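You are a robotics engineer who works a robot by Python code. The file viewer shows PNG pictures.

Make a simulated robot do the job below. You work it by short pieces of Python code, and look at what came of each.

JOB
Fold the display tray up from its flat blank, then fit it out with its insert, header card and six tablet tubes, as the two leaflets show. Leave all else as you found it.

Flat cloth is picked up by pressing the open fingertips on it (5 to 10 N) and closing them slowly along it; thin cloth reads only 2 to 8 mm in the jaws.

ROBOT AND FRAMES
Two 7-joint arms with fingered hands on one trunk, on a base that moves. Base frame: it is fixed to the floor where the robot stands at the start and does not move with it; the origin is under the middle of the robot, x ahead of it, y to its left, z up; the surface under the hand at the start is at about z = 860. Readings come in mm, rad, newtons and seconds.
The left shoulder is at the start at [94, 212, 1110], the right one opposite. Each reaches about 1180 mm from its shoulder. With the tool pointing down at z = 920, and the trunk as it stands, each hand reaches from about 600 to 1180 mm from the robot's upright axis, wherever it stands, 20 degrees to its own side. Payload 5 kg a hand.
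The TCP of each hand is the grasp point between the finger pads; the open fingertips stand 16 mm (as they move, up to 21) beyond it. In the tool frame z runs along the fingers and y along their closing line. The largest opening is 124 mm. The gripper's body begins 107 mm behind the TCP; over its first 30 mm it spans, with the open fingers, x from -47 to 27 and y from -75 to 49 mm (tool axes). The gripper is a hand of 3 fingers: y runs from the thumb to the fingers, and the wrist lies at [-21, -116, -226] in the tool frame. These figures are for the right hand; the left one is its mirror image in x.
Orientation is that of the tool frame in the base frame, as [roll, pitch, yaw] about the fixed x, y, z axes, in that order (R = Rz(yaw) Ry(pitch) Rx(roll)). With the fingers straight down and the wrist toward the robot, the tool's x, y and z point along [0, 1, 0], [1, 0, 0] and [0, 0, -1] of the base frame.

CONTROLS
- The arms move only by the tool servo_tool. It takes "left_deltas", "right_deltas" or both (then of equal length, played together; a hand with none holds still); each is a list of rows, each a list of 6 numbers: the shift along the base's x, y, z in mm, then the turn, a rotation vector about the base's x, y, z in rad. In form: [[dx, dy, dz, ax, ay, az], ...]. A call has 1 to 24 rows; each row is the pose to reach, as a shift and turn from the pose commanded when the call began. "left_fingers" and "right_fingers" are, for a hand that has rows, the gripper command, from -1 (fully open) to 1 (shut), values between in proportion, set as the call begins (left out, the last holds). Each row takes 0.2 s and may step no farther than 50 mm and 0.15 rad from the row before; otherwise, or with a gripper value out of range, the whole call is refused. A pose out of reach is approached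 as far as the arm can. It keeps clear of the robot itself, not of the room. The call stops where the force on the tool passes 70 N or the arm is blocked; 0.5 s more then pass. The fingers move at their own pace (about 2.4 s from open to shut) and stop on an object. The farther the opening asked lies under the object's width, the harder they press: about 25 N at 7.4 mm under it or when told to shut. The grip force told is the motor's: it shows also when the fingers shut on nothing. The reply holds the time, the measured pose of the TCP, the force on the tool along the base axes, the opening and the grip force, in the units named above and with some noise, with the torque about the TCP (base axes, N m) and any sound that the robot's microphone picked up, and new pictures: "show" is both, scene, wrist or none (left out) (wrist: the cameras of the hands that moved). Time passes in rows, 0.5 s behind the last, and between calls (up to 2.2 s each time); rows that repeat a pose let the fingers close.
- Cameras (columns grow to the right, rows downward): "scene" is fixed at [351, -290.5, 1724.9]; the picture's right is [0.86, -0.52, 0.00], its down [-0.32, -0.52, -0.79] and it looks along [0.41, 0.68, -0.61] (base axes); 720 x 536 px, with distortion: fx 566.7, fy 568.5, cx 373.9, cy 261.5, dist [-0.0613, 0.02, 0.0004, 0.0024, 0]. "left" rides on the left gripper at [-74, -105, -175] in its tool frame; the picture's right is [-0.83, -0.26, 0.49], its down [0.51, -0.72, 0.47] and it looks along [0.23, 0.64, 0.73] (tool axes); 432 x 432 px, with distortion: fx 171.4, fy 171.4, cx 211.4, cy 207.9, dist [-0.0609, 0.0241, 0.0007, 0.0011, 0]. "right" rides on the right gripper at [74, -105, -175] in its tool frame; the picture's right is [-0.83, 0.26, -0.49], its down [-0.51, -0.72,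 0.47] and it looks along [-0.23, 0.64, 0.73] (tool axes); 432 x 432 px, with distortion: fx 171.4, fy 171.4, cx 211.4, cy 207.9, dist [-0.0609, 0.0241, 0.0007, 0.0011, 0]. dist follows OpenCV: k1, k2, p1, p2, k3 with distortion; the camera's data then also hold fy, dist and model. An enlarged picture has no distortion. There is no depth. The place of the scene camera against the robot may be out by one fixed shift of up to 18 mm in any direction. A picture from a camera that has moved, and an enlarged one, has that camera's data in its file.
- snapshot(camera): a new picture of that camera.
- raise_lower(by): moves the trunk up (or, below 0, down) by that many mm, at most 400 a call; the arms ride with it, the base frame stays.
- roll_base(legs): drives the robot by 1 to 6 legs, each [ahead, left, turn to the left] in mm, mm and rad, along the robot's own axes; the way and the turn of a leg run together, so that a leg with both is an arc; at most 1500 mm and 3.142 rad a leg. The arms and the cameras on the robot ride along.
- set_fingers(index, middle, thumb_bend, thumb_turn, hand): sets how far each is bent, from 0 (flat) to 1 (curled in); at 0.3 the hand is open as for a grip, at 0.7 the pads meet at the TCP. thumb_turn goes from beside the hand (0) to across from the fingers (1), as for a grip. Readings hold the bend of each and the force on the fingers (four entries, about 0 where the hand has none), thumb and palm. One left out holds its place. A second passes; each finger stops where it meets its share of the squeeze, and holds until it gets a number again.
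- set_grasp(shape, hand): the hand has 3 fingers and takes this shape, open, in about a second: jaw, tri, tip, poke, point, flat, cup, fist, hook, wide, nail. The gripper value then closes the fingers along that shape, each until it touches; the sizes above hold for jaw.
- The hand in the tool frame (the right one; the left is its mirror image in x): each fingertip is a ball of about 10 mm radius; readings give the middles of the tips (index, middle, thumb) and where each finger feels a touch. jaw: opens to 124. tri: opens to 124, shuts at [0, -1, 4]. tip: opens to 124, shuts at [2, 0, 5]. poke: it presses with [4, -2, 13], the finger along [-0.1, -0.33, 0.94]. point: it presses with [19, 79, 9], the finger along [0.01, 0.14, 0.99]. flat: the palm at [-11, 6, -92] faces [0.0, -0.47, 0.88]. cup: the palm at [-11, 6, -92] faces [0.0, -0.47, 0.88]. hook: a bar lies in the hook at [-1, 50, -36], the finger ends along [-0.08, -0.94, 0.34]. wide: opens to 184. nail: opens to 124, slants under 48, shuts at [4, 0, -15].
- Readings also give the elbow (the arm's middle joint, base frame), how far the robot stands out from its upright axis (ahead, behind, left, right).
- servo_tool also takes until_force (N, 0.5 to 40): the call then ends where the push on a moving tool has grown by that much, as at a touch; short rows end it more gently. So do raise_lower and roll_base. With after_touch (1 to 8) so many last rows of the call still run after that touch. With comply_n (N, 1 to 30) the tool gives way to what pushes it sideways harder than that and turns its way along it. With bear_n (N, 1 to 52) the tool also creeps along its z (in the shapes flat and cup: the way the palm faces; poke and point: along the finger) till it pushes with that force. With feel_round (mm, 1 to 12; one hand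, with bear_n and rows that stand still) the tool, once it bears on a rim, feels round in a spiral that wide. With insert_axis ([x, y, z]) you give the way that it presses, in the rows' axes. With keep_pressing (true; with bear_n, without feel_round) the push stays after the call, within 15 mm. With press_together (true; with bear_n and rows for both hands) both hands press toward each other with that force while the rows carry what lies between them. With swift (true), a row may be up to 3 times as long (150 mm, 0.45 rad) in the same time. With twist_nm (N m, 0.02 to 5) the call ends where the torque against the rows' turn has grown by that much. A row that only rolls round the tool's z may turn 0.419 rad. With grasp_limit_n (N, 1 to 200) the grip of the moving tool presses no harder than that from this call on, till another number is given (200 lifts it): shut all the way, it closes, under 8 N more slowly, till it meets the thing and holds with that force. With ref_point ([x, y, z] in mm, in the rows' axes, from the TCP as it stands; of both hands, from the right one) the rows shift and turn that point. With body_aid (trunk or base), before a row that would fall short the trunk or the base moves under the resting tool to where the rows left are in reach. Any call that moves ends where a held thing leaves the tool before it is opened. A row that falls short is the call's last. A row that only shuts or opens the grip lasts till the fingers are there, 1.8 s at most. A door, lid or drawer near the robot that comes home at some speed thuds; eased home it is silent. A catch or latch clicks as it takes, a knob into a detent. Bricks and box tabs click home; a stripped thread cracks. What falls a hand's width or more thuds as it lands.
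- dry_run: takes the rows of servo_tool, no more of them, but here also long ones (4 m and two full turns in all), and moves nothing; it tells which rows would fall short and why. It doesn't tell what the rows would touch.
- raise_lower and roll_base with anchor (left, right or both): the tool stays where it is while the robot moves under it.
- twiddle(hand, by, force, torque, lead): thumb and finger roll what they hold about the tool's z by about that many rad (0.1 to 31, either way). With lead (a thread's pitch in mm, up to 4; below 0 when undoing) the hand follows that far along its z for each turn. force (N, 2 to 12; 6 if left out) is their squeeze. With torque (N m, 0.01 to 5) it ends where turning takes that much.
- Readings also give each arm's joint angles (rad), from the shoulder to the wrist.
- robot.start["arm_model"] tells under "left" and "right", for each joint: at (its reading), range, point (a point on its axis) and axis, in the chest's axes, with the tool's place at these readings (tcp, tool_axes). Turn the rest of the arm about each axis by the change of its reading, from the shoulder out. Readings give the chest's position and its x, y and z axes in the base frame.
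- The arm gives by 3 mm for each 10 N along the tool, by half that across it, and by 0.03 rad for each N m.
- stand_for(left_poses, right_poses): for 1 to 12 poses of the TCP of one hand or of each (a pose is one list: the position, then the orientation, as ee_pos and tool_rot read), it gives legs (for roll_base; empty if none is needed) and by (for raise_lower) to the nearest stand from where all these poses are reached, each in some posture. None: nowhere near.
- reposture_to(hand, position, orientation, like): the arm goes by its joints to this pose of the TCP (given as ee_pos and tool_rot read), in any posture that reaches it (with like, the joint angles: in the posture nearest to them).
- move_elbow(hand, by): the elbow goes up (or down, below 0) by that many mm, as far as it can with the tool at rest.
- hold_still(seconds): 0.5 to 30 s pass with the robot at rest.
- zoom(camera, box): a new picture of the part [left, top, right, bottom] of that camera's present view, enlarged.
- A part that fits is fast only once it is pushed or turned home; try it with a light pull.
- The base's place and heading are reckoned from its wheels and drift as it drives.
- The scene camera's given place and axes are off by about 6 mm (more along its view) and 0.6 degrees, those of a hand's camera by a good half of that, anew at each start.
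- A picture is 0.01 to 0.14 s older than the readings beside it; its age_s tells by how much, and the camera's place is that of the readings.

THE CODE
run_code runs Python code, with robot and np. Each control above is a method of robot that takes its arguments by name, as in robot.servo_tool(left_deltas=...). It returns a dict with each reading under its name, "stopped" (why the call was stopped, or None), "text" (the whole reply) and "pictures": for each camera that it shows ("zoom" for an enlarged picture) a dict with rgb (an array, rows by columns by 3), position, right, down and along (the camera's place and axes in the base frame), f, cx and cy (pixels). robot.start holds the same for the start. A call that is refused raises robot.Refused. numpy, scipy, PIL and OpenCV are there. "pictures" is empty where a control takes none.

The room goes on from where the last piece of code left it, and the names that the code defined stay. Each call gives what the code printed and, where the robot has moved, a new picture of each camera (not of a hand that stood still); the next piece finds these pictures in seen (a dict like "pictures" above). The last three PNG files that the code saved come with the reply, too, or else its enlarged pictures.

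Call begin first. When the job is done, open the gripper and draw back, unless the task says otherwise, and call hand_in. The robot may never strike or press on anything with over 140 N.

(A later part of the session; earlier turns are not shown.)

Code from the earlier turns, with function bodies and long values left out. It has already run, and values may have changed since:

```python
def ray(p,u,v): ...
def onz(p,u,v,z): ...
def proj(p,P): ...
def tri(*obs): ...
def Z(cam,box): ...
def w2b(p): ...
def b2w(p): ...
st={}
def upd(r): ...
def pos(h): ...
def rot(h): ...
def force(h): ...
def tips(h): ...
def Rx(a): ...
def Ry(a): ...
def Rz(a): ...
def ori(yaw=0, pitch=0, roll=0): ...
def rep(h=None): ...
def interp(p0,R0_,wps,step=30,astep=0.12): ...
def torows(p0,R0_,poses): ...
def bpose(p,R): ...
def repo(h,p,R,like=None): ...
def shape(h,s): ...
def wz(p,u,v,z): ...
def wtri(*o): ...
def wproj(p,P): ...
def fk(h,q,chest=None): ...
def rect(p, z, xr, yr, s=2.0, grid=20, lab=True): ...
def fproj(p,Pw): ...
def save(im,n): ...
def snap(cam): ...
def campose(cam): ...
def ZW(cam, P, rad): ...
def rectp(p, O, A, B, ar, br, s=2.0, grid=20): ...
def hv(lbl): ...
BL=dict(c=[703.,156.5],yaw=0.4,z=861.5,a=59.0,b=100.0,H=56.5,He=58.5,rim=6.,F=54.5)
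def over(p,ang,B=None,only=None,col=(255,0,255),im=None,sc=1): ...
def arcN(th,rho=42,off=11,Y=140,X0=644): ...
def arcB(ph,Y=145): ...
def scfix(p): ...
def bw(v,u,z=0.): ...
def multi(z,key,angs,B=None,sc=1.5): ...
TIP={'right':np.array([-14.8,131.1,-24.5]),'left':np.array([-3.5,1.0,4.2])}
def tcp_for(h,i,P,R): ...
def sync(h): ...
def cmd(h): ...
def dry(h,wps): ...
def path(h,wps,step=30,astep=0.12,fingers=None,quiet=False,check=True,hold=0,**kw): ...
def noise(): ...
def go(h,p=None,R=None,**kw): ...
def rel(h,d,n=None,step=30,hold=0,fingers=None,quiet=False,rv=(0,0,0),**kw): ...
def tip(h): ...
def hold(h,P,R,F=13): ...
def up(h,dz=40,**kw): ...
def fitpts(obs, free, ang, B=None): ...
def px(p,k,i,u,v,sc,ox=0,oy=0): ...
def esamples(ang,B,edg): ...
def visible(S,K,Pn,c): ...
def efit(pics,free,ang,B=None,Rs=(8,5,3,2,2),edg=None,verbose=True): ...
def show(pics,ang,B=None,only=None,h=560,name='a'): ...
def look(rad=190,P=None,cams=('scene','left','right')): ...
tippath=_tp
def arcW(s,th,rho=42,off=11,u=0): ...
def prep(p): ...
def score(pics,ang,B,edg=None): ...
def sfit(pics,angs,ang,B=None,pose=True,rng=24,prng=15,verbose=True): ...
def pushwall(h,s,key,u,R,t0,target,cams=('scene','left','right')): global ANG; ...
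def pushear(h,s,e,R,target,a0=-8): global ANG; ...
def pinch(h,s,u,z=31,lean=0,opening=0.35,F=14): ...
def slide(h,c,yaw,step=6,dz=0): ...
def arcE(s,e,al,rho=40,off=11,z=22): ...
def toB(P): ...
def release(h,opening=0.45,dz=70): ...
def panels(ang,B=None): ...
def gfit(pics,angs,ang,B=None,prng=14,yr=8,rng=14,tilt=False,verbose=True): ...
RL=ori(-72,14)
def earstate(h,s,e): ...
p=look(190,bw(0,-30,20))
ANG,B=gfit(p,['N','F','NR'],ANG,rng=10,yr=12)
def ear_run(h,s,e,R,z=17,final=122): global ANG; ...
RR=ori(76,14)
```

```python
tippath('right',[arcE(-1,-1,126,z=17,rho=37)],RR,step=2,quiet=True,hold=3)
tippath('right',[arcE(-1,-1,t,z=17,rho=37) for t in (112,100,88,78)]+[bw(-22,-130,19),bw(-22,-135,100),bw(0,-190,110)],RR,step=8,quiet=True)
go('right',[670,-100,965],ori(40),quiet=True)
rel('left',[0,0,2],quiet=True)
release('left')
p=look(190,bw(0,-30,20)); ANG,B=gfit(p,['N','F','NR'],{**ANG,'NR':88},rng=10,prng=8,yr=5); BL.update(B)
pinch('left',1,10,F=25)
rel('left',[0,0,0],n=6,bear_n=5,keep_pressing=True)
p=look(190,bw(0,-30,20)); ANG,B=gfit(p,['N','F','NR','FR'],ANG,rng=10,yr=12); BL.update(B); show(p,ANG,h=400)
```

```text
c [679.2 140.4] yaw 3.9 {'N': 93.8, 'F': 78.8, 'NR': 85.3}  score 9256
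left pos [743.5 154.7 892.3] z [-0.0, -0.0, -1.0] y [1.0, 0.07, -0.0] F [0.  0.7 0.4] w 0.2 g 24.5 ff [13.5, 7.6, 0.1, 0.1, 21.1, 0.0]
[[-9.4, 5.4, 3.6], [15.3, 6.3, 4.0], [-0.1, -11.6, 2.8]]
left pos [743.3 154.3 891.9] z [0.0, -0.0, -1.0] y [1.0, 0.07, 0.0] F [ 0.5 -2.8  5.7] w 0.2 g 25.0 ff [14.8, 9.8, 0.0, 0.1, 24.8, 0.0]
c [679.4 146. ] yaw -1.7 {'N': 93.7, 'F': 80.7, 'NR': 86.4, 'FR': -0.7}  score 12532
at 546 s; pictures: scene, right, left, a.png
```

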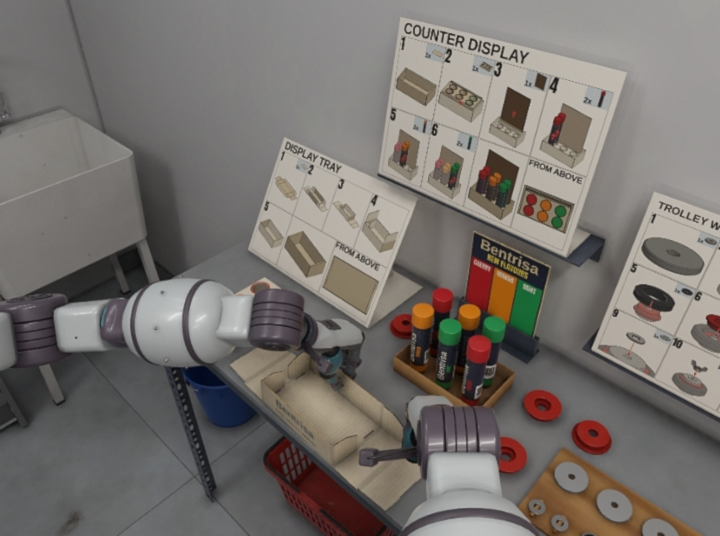

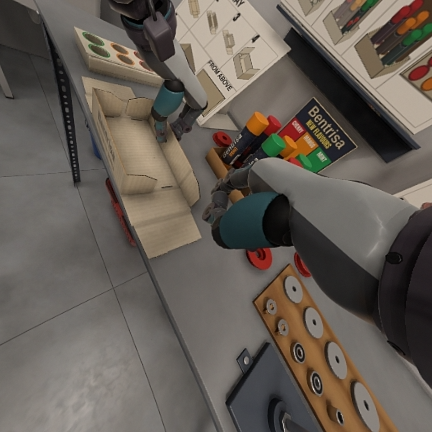

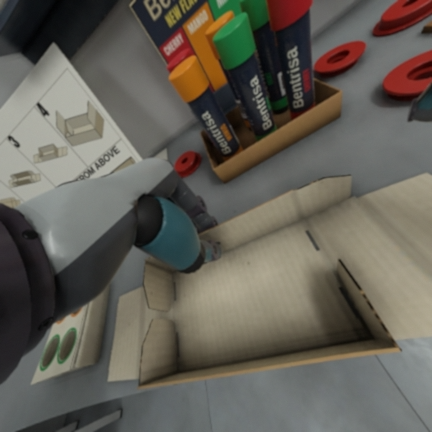

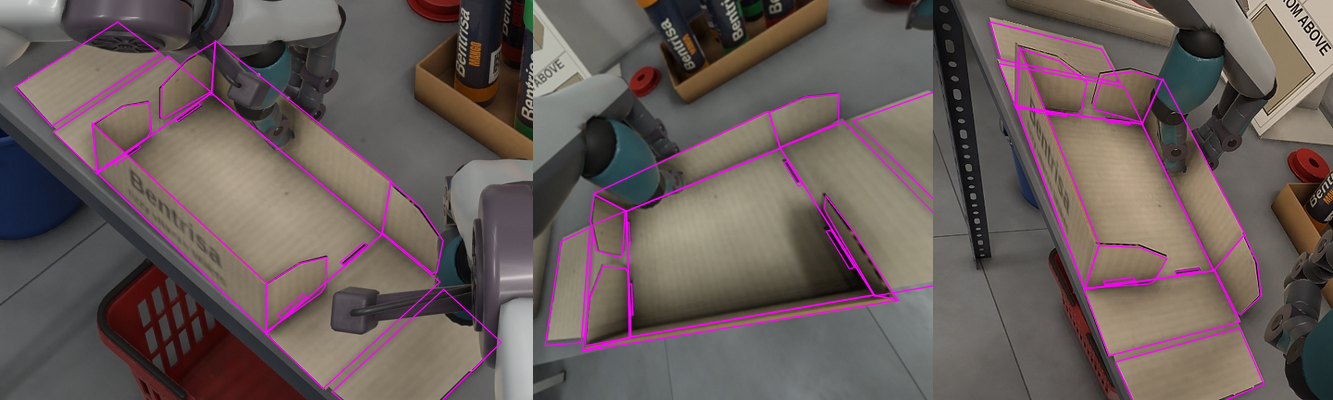

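```python
RR=ori(80,14)
res=ear_run('right',1,-1,RR,final=125)
```

```text
-10 [0.1, 0.0]; 5 [0.3, 0.0]; 20 [0.5, 0.0]; 35 [0.7, 0.0]; 50 [0.6, 0.0]; c [678.9 145.9] yaw -0.4 {'FR': 52.6, 'F': 80.6}  score 10919
rho 42.1 off 11.2 z 16.8
50 [0.5, 0.1]; 62 [0.6, 0.0]; 75 [0.5, 0.1]; 88 [0.4, 0.1]; 100 [0.6, 0.0]; 112 [0.4, 0.1]; 125 [0.6, 0.0]; c [678.5 144.9] yaw -0.5 {'FR': 131.0, 'F': 80.2}  score 10720
at 563 s; pictures: scene, right, a.png, b.png
```

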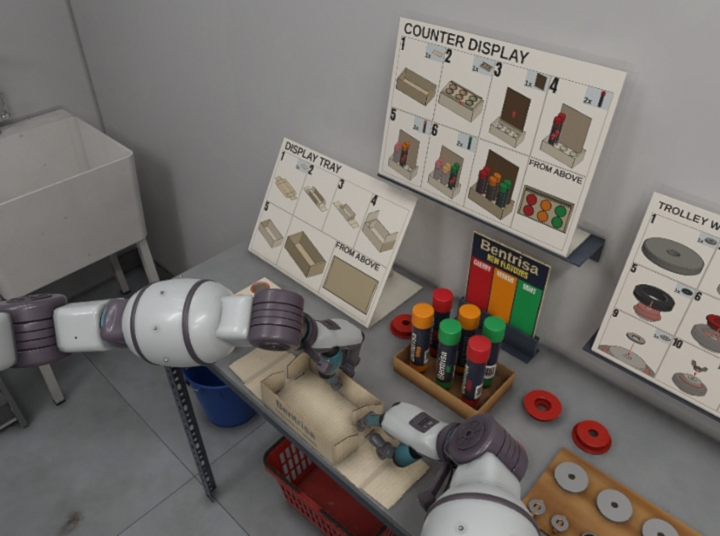

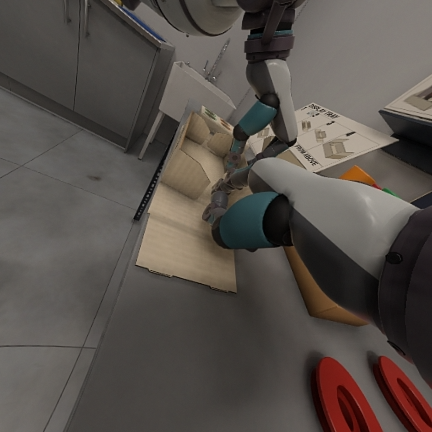

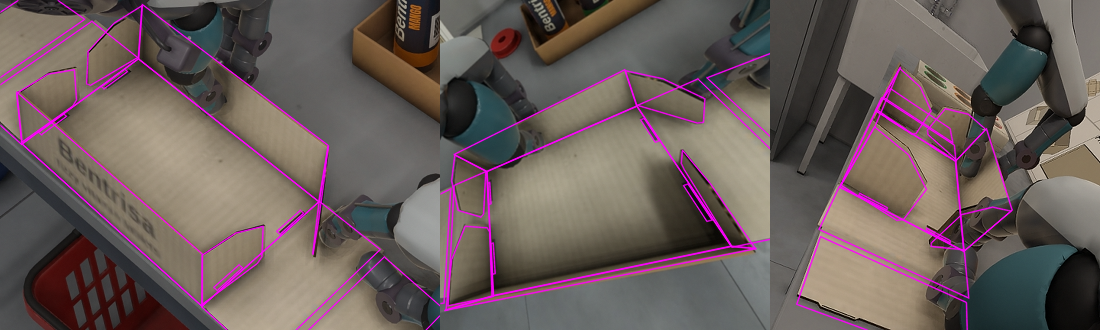

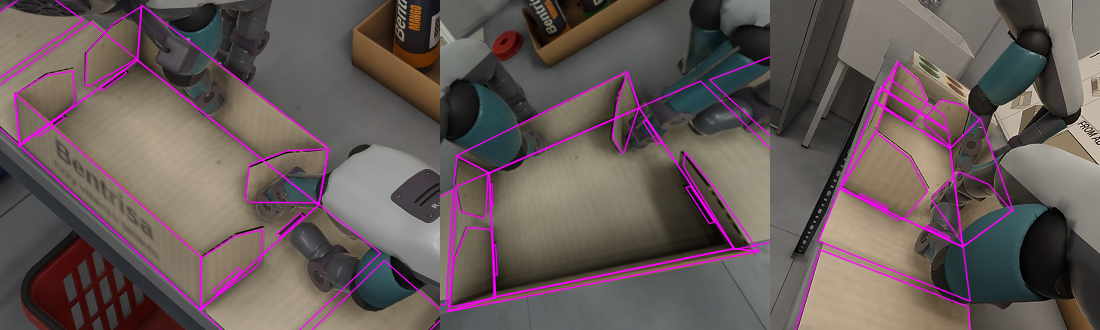

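```python
tippath('right',[arcE(1,-1,t,z=17,rho=40) for t in (112,100,88,78)]+[bw(20,-132,19),bw(20,-137,100),bw(0,-190,110)],RR,step=8,quiet=True)
go('right',[670,-100,965],ori(40),quiet=True)
rel('left',[0,0,2.5],n=2); sync('left')
slide('left',[668,150],-7.5)
release('left')
go('left',[680,300,975],ori(-40),quiet=True)
shape('left','point'); upd(robot.hold_still(seconds=1.0)); TIP['left']=np.array(st['left_fingertips'][0]); print(st['left_fingertips'])
p=look(200); ANG,B=gfit(p,['N','F','NR','FR','NL','FL'],{**ANG,'FR':89},rng=10,prng=10,yr=8); BL.update(B); show(p,ANG,h=450)
```

```text
left pos [742.1 156.1 891. ] z [0.0, -0.0, -1.0] y [1.0, 0.06, 0.0] F [-0.6 -0.7  0.2] w 0.2 g 24.8 ff [12.9, 9.1, 0.0, 0.0, 22.0, 0.0]
left pos [732.9 154.1 891.9] z [0.0, -0.01, -1.0] y [1.0, -0.05, 0.0] F [-0.2 -0.3 -0.5] w 0.2 g 25.0 ff [15.3, 8.1, 0.0, 0.0, 23.4, 0.0]
[[-18.6, 77.7, 0.8], [14.1, -8.0, -69.2], [-23.0, 36.8, -32.1]]
c [670.7 142.8] yaw -2.0 {'N': 91.6, 'F': 81.1, 'NR': 86.6, 'FR': 87.8, 'NL': 87.2, 'FL': 89.6}  score 13052
at 581 s; pictures: scene, right, left, a.png
```

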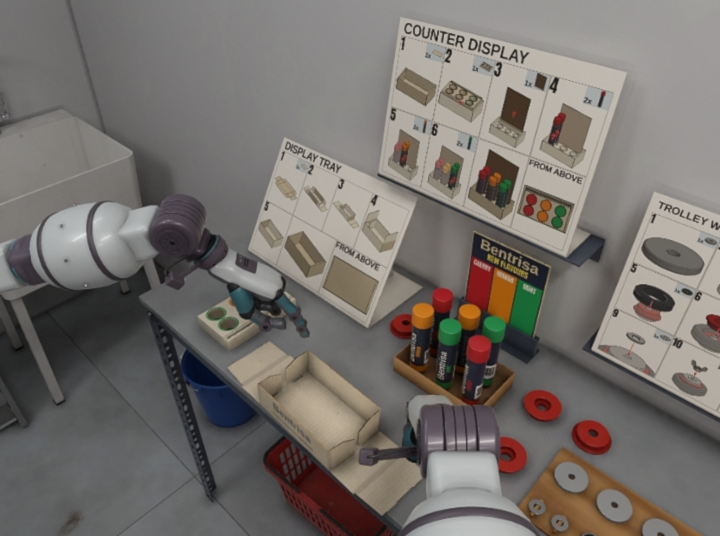

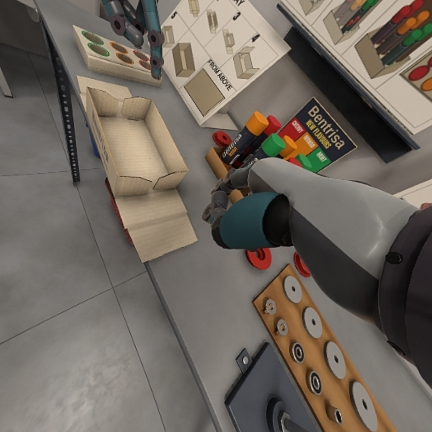

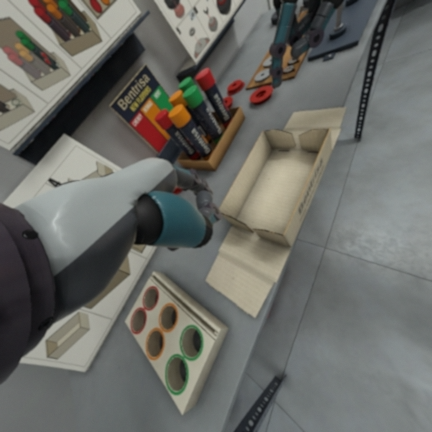

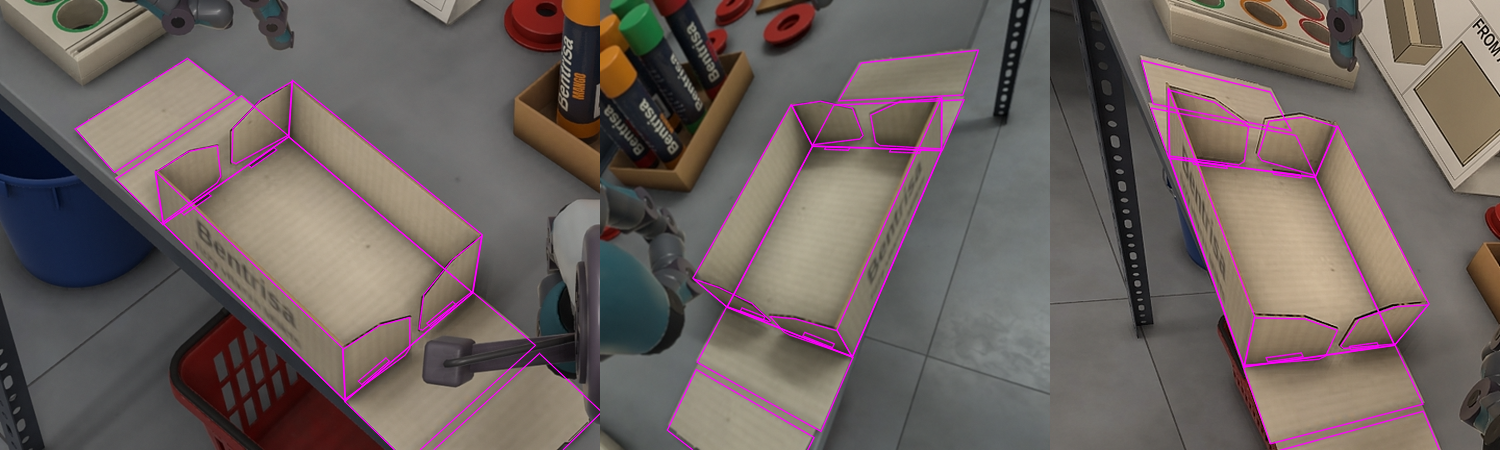

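```python
RL=ori(-80,0)
tippath('left',[bw(-3,22,110)],RL,quiet=True)
hold('left',bw(-3,22),RL,F=9); print(st['left_fingertips'][0])
rel('left',[-18,0,0],n=8,bear_n=9,keep_pressing=True); print(tips('left')[0])
BL.update(c=[656,143])
p=look(190,bw(0,-30,20)); ANG,B=gfit(p,['N','F'],ANG,rng=6,prng=10,yr=6); BL.update(B); show(p,ANG,h=400)
```

```text
hold left [667.7 163.  868.2] [-1.   1.9  7.3]
[-18.5, 76.9, -0.9]
left pos [657.3 240.4 867.4] z [0.0, -0.02, -1.0] y [0.18, -0.98, 0.02] F [ 3.2 -0.5  6.7] w 0.2 g 0.2 ff [7.5, 0.3, 0.0, 0.1, 0.2, 0.0]
[652.9 157.8 869.3]
c [654.9 139.4] yaw -3.5 {'N': 87.7, 'F': 86.5}  score 9727
at 591 s; pictures: scene, left, a.png
```

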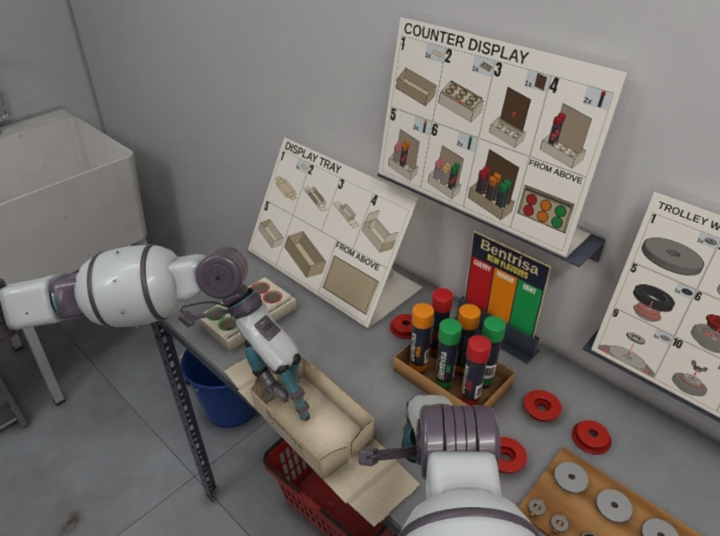

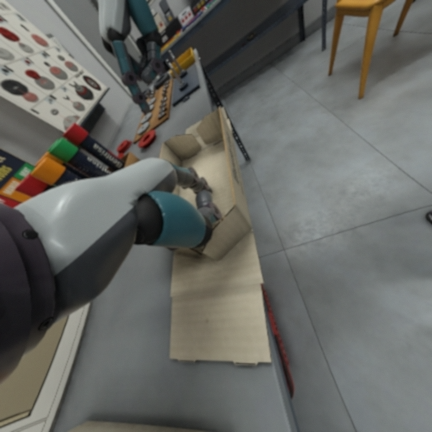

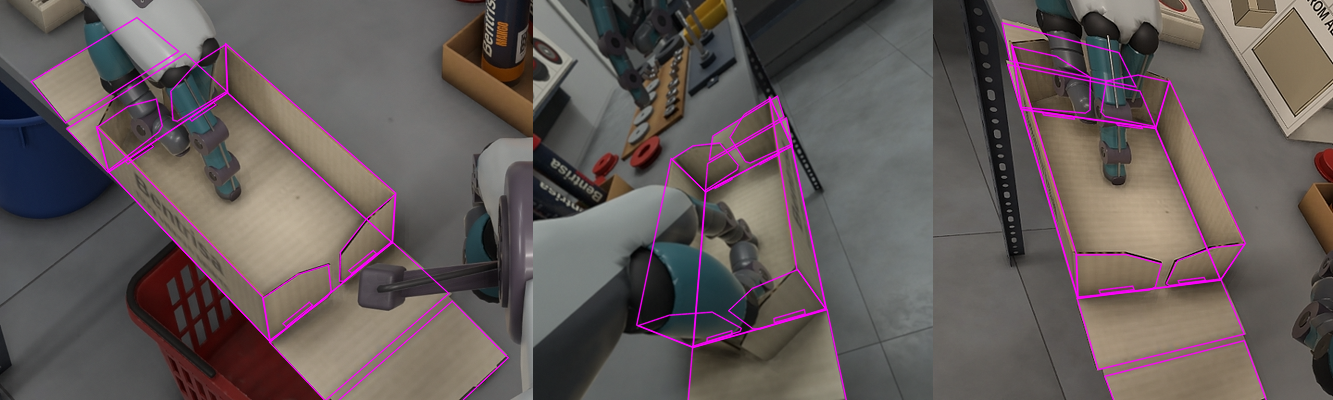

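```python
rel('left',[0,0,6],quiet=True); rel('left',[0,-25,8],step=8,quiet=True); up('left',85)
shape('left','jaw'); upd(robot.hold_still(seconds=1.0)); print(st['left_fingertips'])
p=look(190,bw(0,0,20)); ANG,B=gfit(p,['N','F','NL','FL'],{**ANG,'NL':78,'FL':80},rng=24,prng=8,yr=4); BL.update(B); show(p,ANG,h=400)
def hold3(h,u,F=14,v=0,yaw=None):
    e=1 if h=='left' else -1
    R=ori(BL['yaw']-e*90 if yaw is None else yaw); TIP[h]=np.array([e*3.5,71.5,4.5])
    tippath(h,[bw(v,u,max(90,tip(h)[2]-861)),bw(v,u,75),bw(v,u,19)],R,quiet=True,step=15)
    rel(h,[0,0,-14],n=10,until_force=3,quiet=True)
    rel(h,[0,0,0],n=8,bear_n=F,keep_pressing=True); print([toB(t) for t in tips(h)])
R=ori(BL['yaw']-86); print(dry('left',[(bw(0,20,75)-R@[3.5,71.5,4.5],R),(bw(0,20,10)-R@[3.5,71.5,4.5],R)]))
```

```text
[[-7.8, 68.8, 4.7], [15.8, 71.4, 4.9], [-0.3, -73.6, 2.7]]
c [651.4 141.1] yaw -3.0 {'N': 86.3, 'F': 86.0, 'NL': 74.0, 'FL': 78.9}  score 11659
every row is in reach
left fingertips at the last pose, as now bent (base frame): [[568.0, 339.0, 870.0], [592.0, 343.0, 870.0], [533.0, 477.0, 872.0]]
at 596 s; pictures: scene, left, a.png
```

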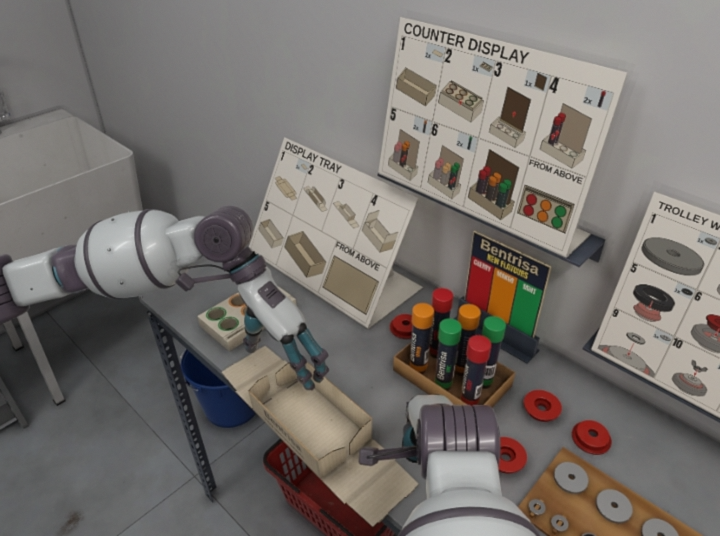

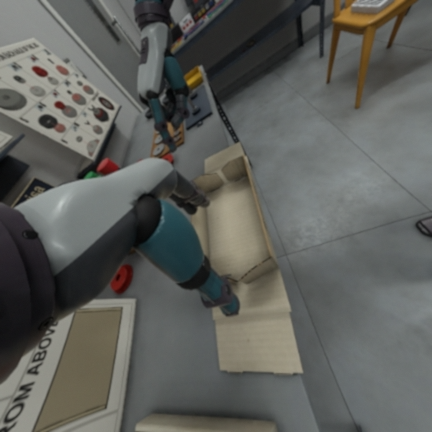

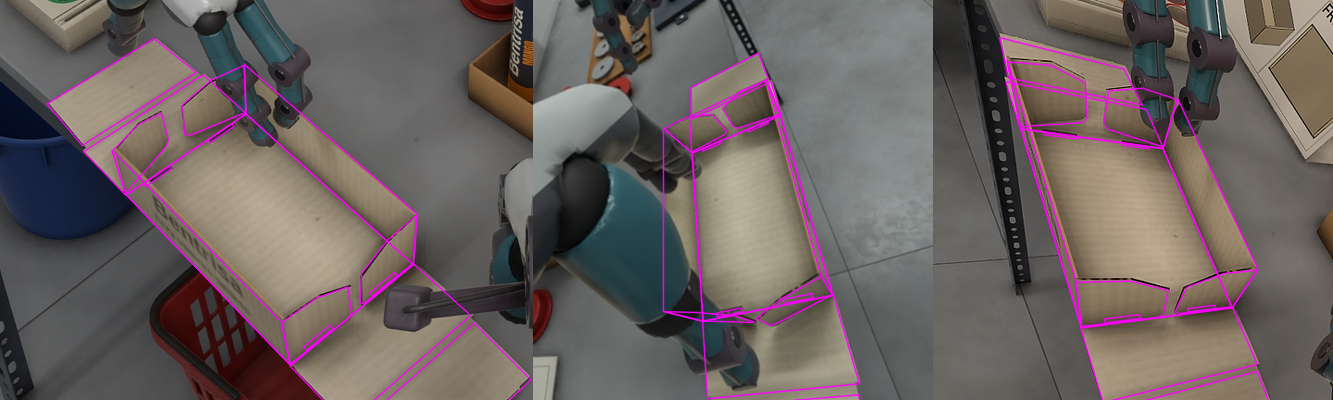

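```python
hold3('left',32,F=15,v=8,yaw=BL['yaw']-86)
go('right',[560,-120,980],ori(25,10),quiet=True)
shape('right','flat'); upd(robot.hold_still(seconds=1.0)); print(st['right_fingertips'])
TIP['right']=np.array([-14.8,131.1,-24.5])
p=look(190,bw(0,-50,20)); ANG,B=gfit(p,['N','F'],ANG,rng=6,prng=8,yr=4); BL.update(B)
RR=ori(20,25)
def arcR(e,th,v,rho=46,off=11):
    t=np.radians(th); return bw(v,e*(99+rho*np.cos(t)+off*np.sin(t)),rho*np.sin(t)-off*np.cos(t))
P=arcR(-1,0,-46); print(P)
tippath('right',[[545,P[1]-15,920],[550,P[1]-15,836],[P[0],P[1],836]],RR,step=15,until_force=4); print(tips('right'))
```

```text
left pos [656.2 244.2 875.3] z [0.01, -0.03, -1.0] y [0.02, -1.0, 0.03] F [-1.7  3.3 13.6] w 118.5 g 0.0 ff [0.0, 12.0, 0.0, 0.1, 2.5, 0.0]
[array([-3.6, 33.9, 11.5]), array([18.7, 33.9, 11.2]), array([ -5.9, 176.3,  10.2])]
[[16.2, 119.1, -31.2], [-15.4, 130.6, -22.9], [53.8, 68.6, -58.1]]
c [651.4 141.4] yaw -3.1 {'N': 87.1, 'F': 85.8}  score 9750
[597.7  -1.  850. ]
right pos [491.  -24.3 756.1] z [0.4, 0.14, -0.9] y [0.85, 0.3, 0.43] F [0.4 0.4 0.2] w 0.0 g 0.0 ff [0.0, 0.0, 0.1, 0.0, 0.0, 0.0]
[[574.6  22.4 835.3]
 [596.6  -1.9 833.3]
 [509.6  36.6 837.6]]
at 624 s; pictures: scene, right, left, 717_zoom.png, 718_zoom.png, 719_zoom.png
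```

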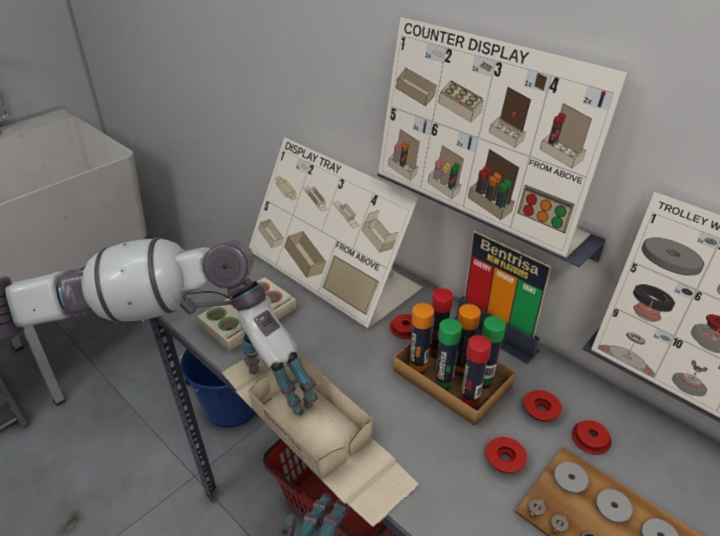

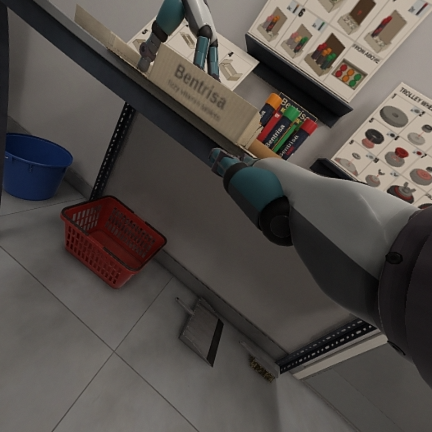

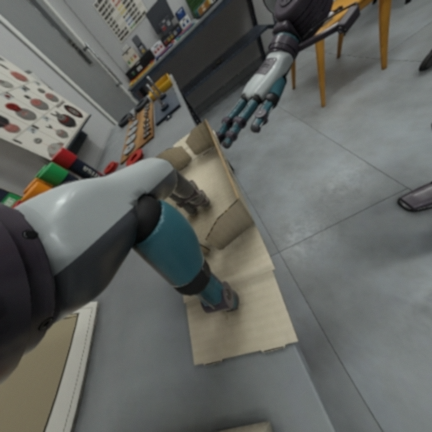

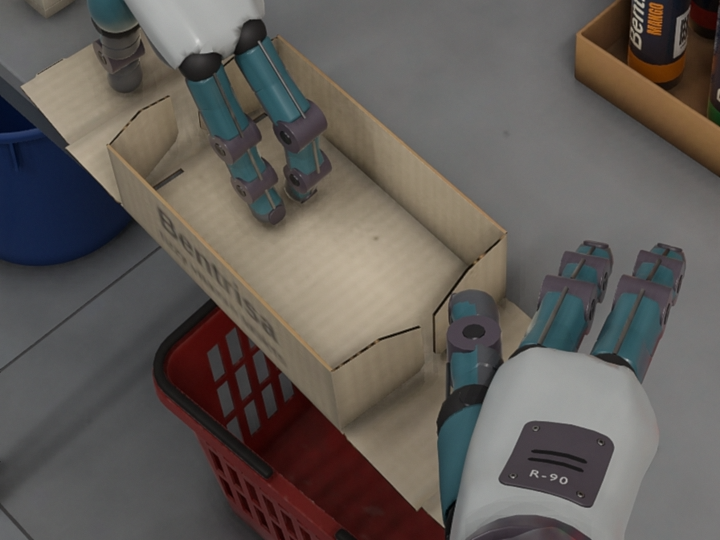

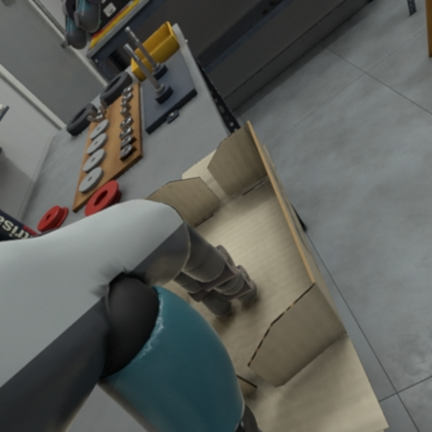

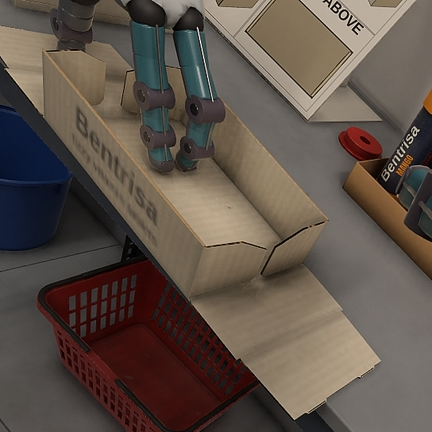

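```python
for t in (-5,10,25,40,55,70,82):
    tippath('right',[arcR(-1,t,-48)],RR,step=3,quiet=True); f=st['right_finger forces'][:2]; print(t,f,end='; ')
    if max(f)>4.5: print('stiff'); break
p1=look(150,bw(0,-90,40)); a,B=gfit(p1,['R','Rf'],{**ANG,'R':t,'Rf':0},rng=20,prng=8,yr=4); show(p1,a,B,h=450)
```

```text
-5 [0.0, 0.6]; 10 [0.1, 0.6]; 25 [0.1, 1.0]; 40 [0.1, 0.9]; 55 [0.0, 1.1]; 70 [0.3, 1.0]; 82 [0.0, 0.9]; c [652.  139.7] yaw -3.0 {'R': 78.5, 'Rf': 9.1}  score 5602
at 640 s; pictures: scene, right, a.png
```

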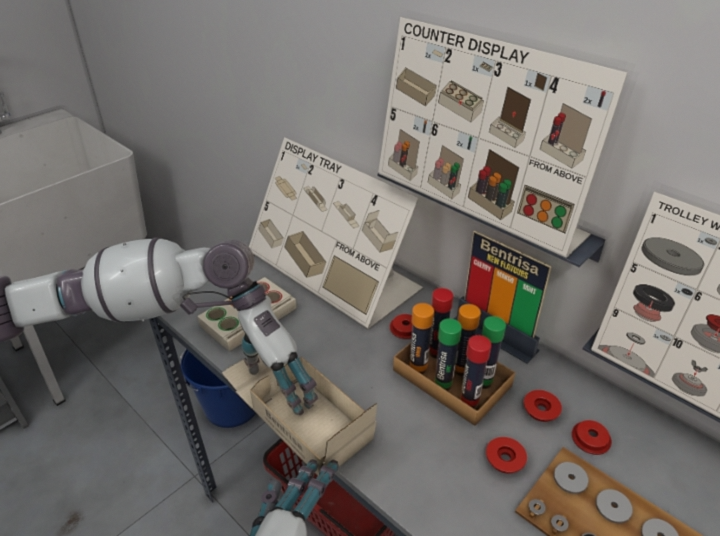

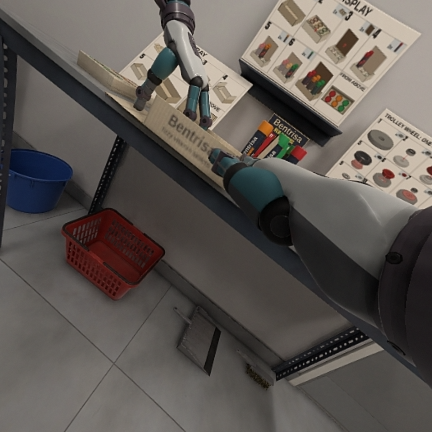

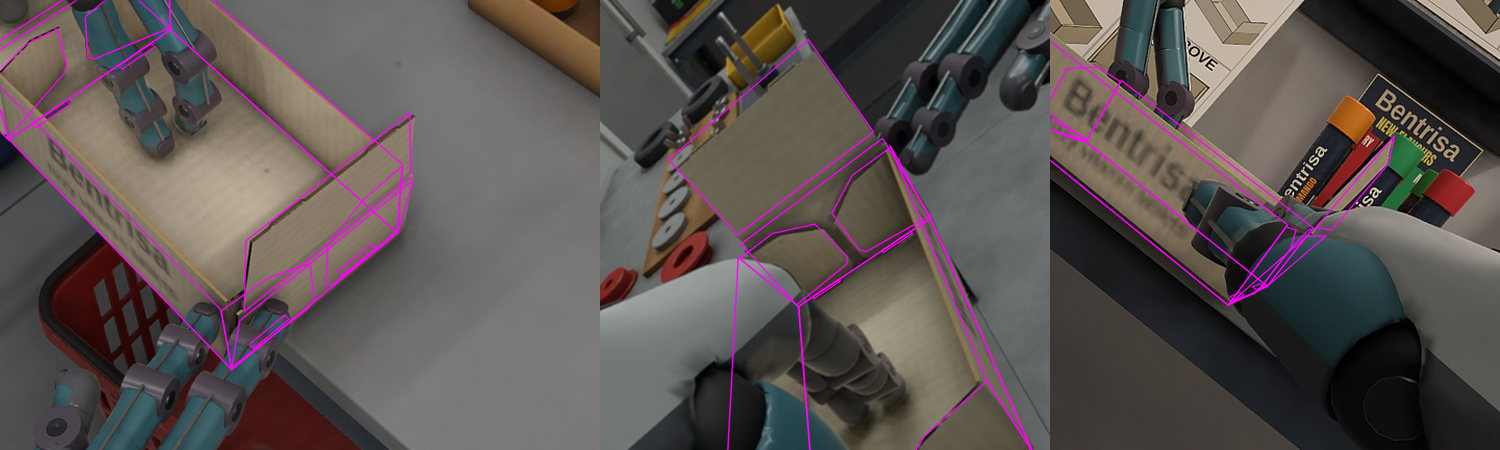

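```python
for t in (88,94):
    tippath('right',[arcR(-1,t,-48)],RR,step=2,quiet=True); f=st['right_finger forces'][:2]; print(t,f,end='; ')
    if max(f)>3.5: print('stiff'); break
tippath('right',[arcR(-1,t,-48) for t in (85,70,55,40,28)]+[arcR(-1,28,-48)+[-35,-12,0]],RR,step=4,quiet=True)
tippath('right',[[560,-110,900],[560,-130,1000]],RR,quiet=True)
go('right',[620,-170,985],ori(50,0),quiet=True)
shape('right','jaw'); upd(robot.hold_still(seconds=1.0))
p1=look(170,bw(0,-90,40)); ANG,B=gfit(p1,['R','Rf','NR','FR'],{**ANG,'R':52,'Rf':0},rng=20,prng=6,yr=3); BL.update(B); show(p1,ANG,h=450)
for g in (-0.5,-0.2,0,0.2,0.4,0.6,0.8):
    rel('right',[0,0,0],n=3,fingers=g,quiet=True); print(g,st['right_gripper_width'],st['right_fingertips'])
```

```text
88 [0.1, 0.8]; 94 [0.4, 2.3]; c [651.8 140.6] yaw -3.0 {'R': 62.0, 'Rf': 1.3, 'NR': 97.3, 'FR': 88.5}  score 9285
-0.5 93.6 [[9.3, 56.1, 5.2], [-14.8, 56.8, 3.5], [-0.1, -58.1, 3.3]]
-0.2 74.7 [[9.4, 45.7, 5.0], [-15.2, 46.7, 5.2], [0.2, -47.6, 4.3]]
0 61.5 [[8.7, 39.6, 4.5], [-14.9, 40.1, 5.0], [0.3, -42.4, 3.9]]
0.2 50.6 [[9.2, 34.2, 5.6], [-16.5, 34.7, 5.0], [0.7, -35.4, 3.5]]
0.4 35.9 [[8.8, 28.6, 4.9], [-16.1, 28.1, 5.3], [0.1, -30.3, 3.3]]
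0.6 25.2 [[9.6, 22.3, 5.1], [-16.2, 22.3, 5.3], [-0.4, -22.6, 3.8]]
0.8 12.6 [[8.0, 16.0, 4.7], [-16.1, 15.8, 4.9], [0.3, -16.7, 3.6]]
at 673 s; pictures: scene, right, a.png
```

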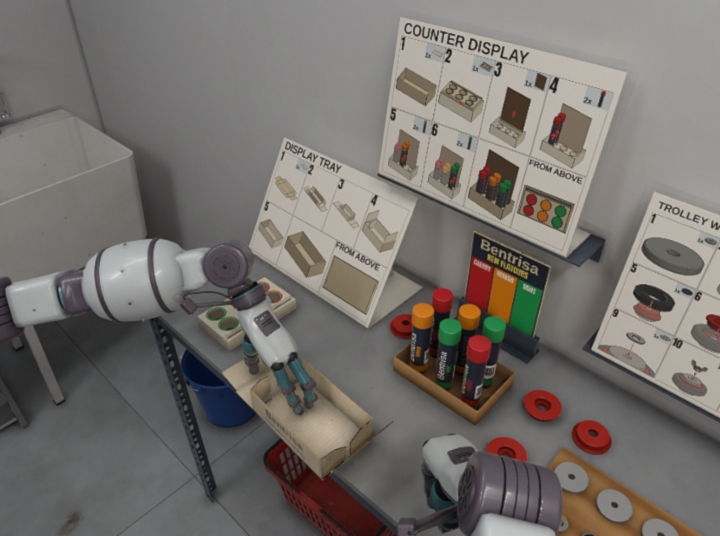

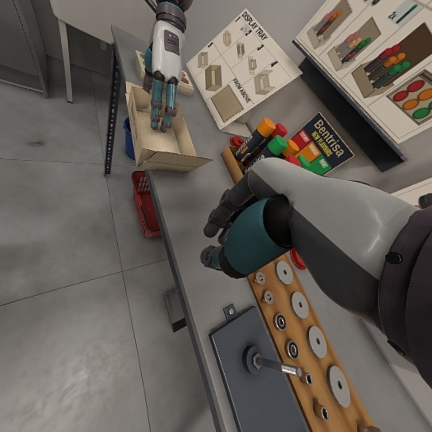

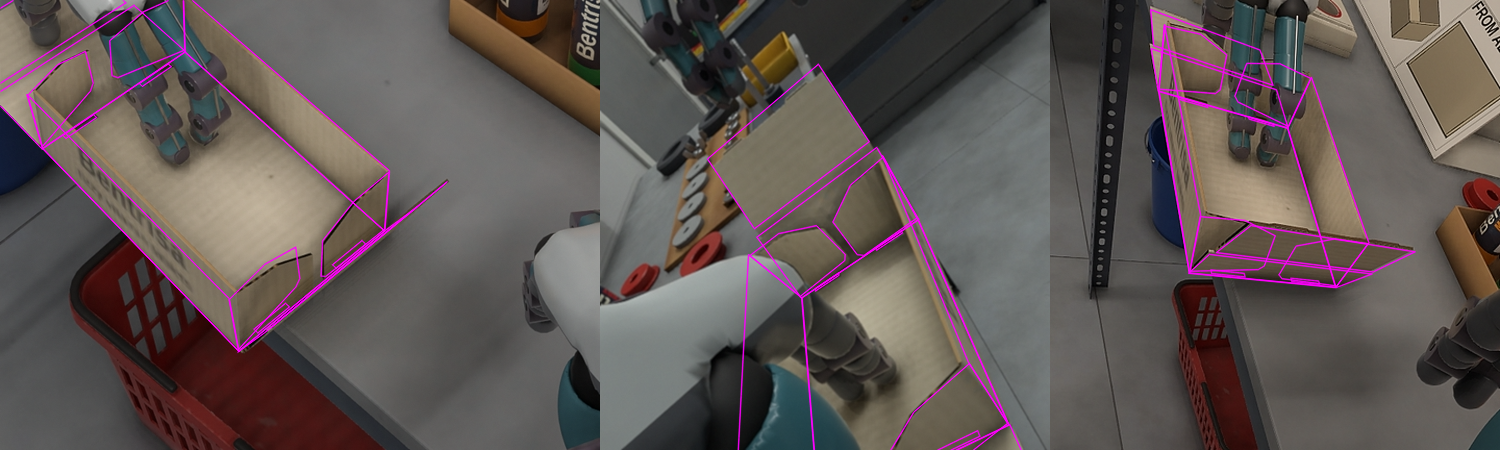

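```python
def rollpose(e,F,T=None,pitch=None,gap=None,v=0):
    # F,T = (s,z) of finger and thumb ball centres, s inward from the end crease
    F=np.array(F,float)
    if T is not None:
        d=F-np.array(T,float);gap=np.linalg.norm(d);pitch=np.degrees(np.arctan2(d[1],d[0]))
    R=ori(BL['yaw']-e*90,pitch);Pf=bw(v,e*(100.2-F[0]),F[1])
    return Pf-R@np.array([e*3.5,gap/2-.6,4.8]),R,float(np.clip((82-gap)/62,-1,1)),pitch,gap
def flapF(phi,th=90,rho=40,off=11):
    t=np.radians(th);f=np.radians(phi);d=lambda a:np.array([-np.cos(a),np.sin(a)])
    return 57.5*d(t)+5*d(t+f/2)+rho*d(t+f)+off*d(t+f-np.pi/2)
e=-1;h='right'
seq=[]
for th in (50,60,70,80,89): seq.append(rollpose(e,flapF(0,th),pitch=25,gap=70))
for ph in (12,25,40,55,70,85): seq.append(rollpose(e,flapF(ph,90),pitch=25,gap=70))
for s_ in seq: print(toB(s_[0]),end=' ')
print([np.round(flapF(ph),1).tolist() for ph in (0,45,90,120,150,180)])
fin=[rollpose(e,flapF(ph),(-13,z)) for ph,z in ((100,40),(120,35),(150,26),(180,18))]
print([(round(f[3]),round(f[4])) for f in fin])
start=(seq[0][0]+bw(0,e*25,0)-bw(0,0,0),seq[0][1])
print(dry(h,[(start[0]+[0,0,60],start[1]),start]+[s_[:2] for s_ in seq+fin]))
path(h,[(start[0]+[0,0,70],start[1]),start],fingers=seq[0][2],quiet=True)
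for s_ in seq:
    go(h,s_[0],s_[1],step=3.5,quiet=True); f=st[h+'_finger forces']; print(f[:2],f[4],end='; ')
    if max(f)>6: print('stiff'); break
p1=look(130,bw(0,-80,50)); a,B=gfit(p1,['R','Rf'],{**ANG,'NR':90,'R':88,'Rf':85},rng=20,prng=6,yr=3); show(p1,a,B,h=450)
```

```text
[  -3.5 -207.7   61.3] [  -3.5 -194.2   73.1] [  -3.5 -178.8   82.4] [  -3.5 -162.    88.8] [  -3.5 -146.2   92.1] [  -3.5 -135.3   93.7] [  -3.5 -125.4   93.1] [  -3.5 -114.4   89.7] [  -3.5 -104.6   83.7] [ -3.5 -96.7  75.4] [ -3.5 -91.1  65.4] [[-11.0, 102.5], [22.4, 98.2], [43.5, 72.0], [44.5, 49.5], [34.4, 29.7], [16.0, 17.5]]
[(23, 63), (14, 59), (4, 47), (-1, 29)]
every row is in reach
right fingertips at the last pose, as now bent (base frame): [[593.0, 237.0, 877.0], [616.0, 243.0, 877.0], [609.0, 207.0, 879.0]]
[0.1, 0.0] 0.0; [0.1, 0.1] 0.1; [0.0, 0.1] 0.0; [0.1, 0.1] 0.0; [0.0, 0.4] 0.0; [0.1, 0.5] 0.0; [0.1, 0.7] 0.1; [1.2, 0.0] 0.0; [0.6, 0.6] 0.0; [0.0, 0.9] 0.0; [0.0, 0.9] 0.0; c [651.8 139.2] yaw -2.7 {'R': 90.1, 'Rf': 87.2}  score 6039
at 700 s; pictures: scene, right, a.png
```

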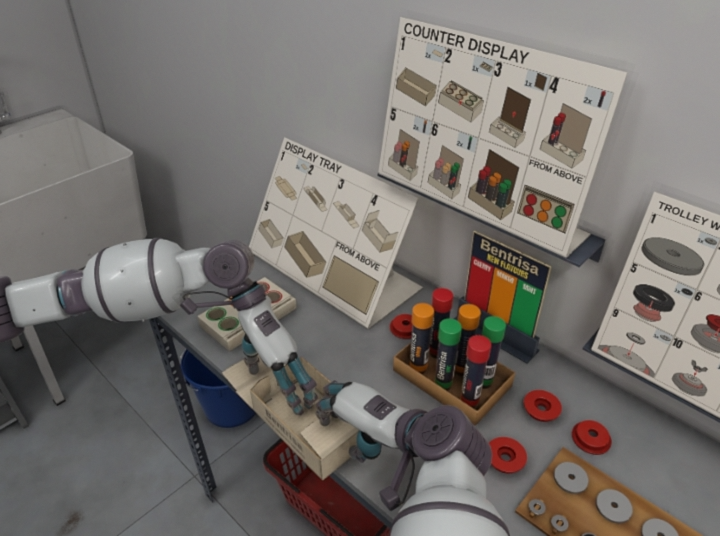

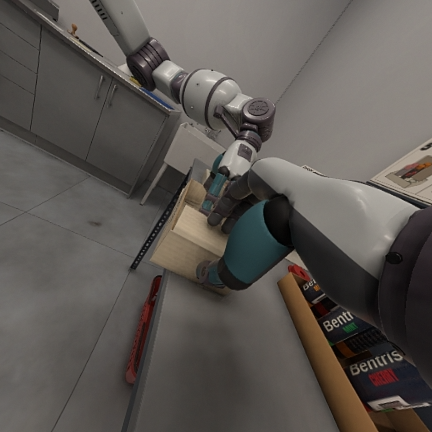

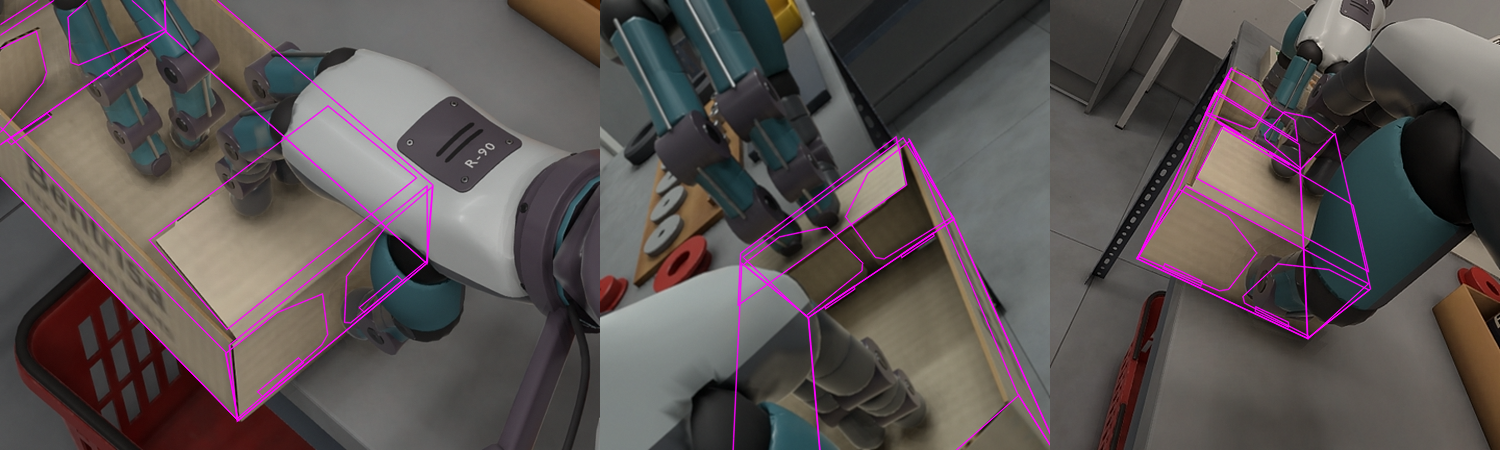

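```python
def rollstep(h,e,ph,zt,st_=-13):
    P,R,g,pit,gap=rollpose(e,flapF(ph),(st_,zt))
    go(h,P,R,step=3,fingers=g,quiet=True,grasp_limit_n=12); f=st[h+'_finger forces']; print(ph,'gap %.0f'%gap,f[:2],f[4],force(h)); return max(f)
for ph,zt in ((100,40),(118,36),(135,31),(148,27),(158,24)):
    if rollstep(h,e,ph,zt)>8: break
print([toB(t) for t in tips(h)])
p1=look(110,bw(0,-80,40)); a,B=gfit(p1,['R','Rf'],{**ANG,'NR':90,'R':90,'Rf':ph},rng=14,prng=6,yr=3); show(p1,a,B,h=450)
```

```text
100 gap 63 [0.0, 0.6] 0.0 [0.7 0.8 0.2]
118 gap 60 [0.0, 0.6] 0.0 [-0.4 -0.2  1.2]
135 gap 54 [0.8, 0.2] 2.8 [-0.9 -2.7  2.1]
148 gap 48 [1.0, 0.0] 3.4 [ 0.2 -3.2  2.8]
158 gap 43 [1.6, 0.0] 7.5 [-1.2 -5.4  2.8]
[array([ -9.7, -76.6,  26.4]), array([ 14.6, -75. ,  25.4]), array([  -3.1, -110.7,   26.3])]
c [651.9 140.2] yaw -3.5 {'R': 98.0, 'Rf': 162.7}  score 3540
at 710 s; pictures: scene, right, a.png
```

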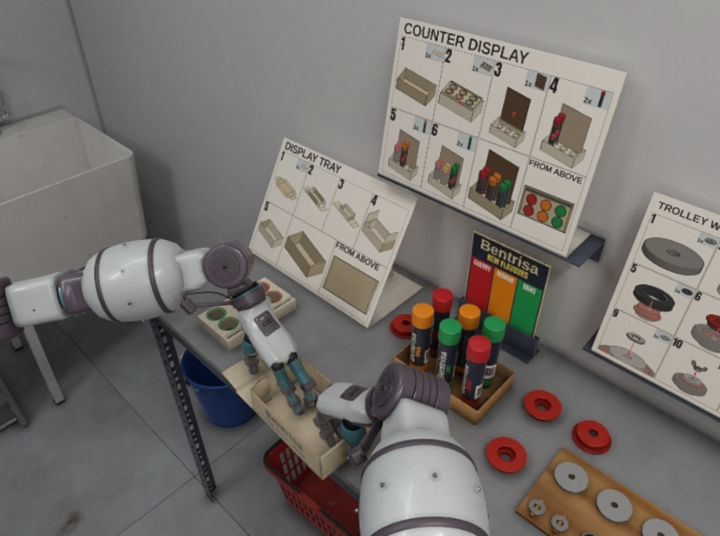

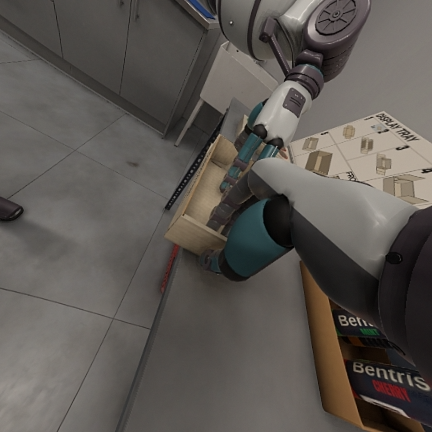

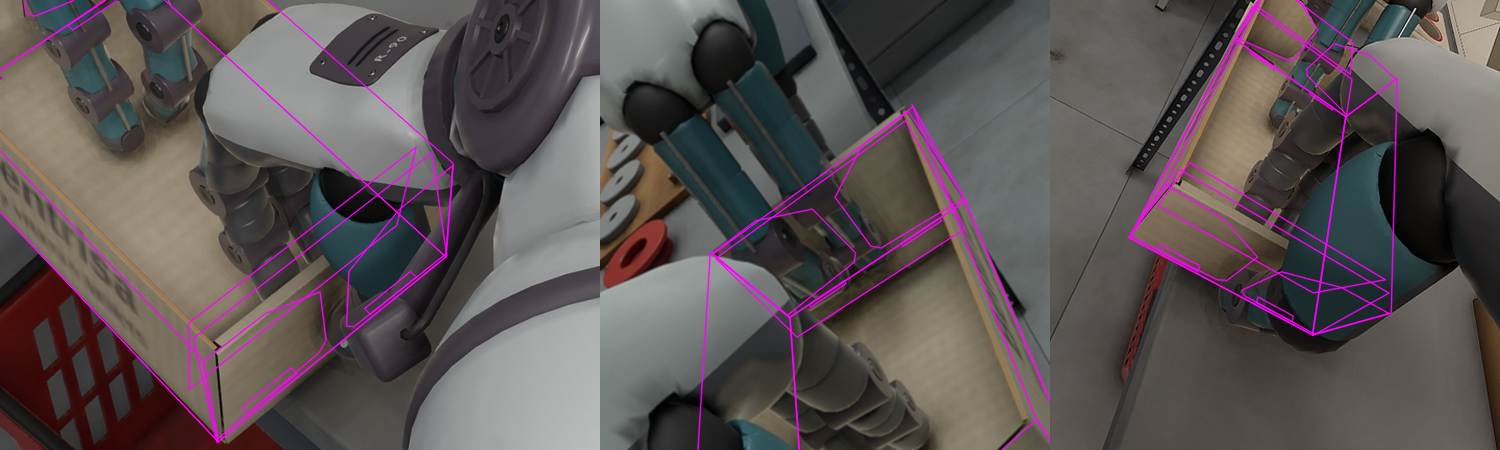

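```python
P,R,g,pit,gap=rollpose(e,(19,21),(-14,21))
go(h,P,R,step=2); print([toB(t) for t in tips(h)])
r=rel(h,[0,0,0],n=4,fingers=1,grasp_limit_n=15); print([toB(t) for t in tips(h)]); print(r['text'][-400:])
```

```text
right pos [643.9  47.1 887.7] z [0.01, 0.02, -1.0] y [0.06, 1.0, 0.02] F [-0.3  0.5  0.2] w 24.3 g 0.2 ff [0.4, 0.5, 0.0, 0.0, 0.0, 0.0]
STOPPED: stopped in row 4 (right hand): the held thing left the tool; the commanded pose is now the measured one
[array([-11.9, -72.8,  21.6]), array([ 12.8, -72.9,  22.3]), array([  -3.6, -115.6,   23.5])]
right pos [645.4  46.6 885.9] z [0.01, 0.02, -1.0] y [0.06, 1.0, 0.02] F [-0.3 -2.5 -0.5] w 17.1 g 15.0 ff [7.0, 1.3, 0.1, 0.0, 11.4, 0.0]
[array([-10.6, -78.7,  21. ]), array([ 15.5, -76.9,  22.8]), array([  -0.9, -111.7,   21.1])]
-1.311, 1.555, 1.766, -1.066, -0.871]
right_elbow: [405.4, -252.1, 1129.8]
right joints allow a turn about the tool's z of: [3.491, -2.443]
trunk travel left (down, up): [-461.0, 102.0]
robot x, y, heading: [-131.4, 116.2, 0.282]
stands out: [829.0, 260.0, 565.0, 600.0]
chest position: [-89.3, 127.8, 1277.2]
chest axes: [[0.8726, 0.2592, -0.414], [-0.2846, 0.9586, 0.0003], [0.397, 0.1176, 0.9103]]
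at 716 s; pictures: scene, right
```

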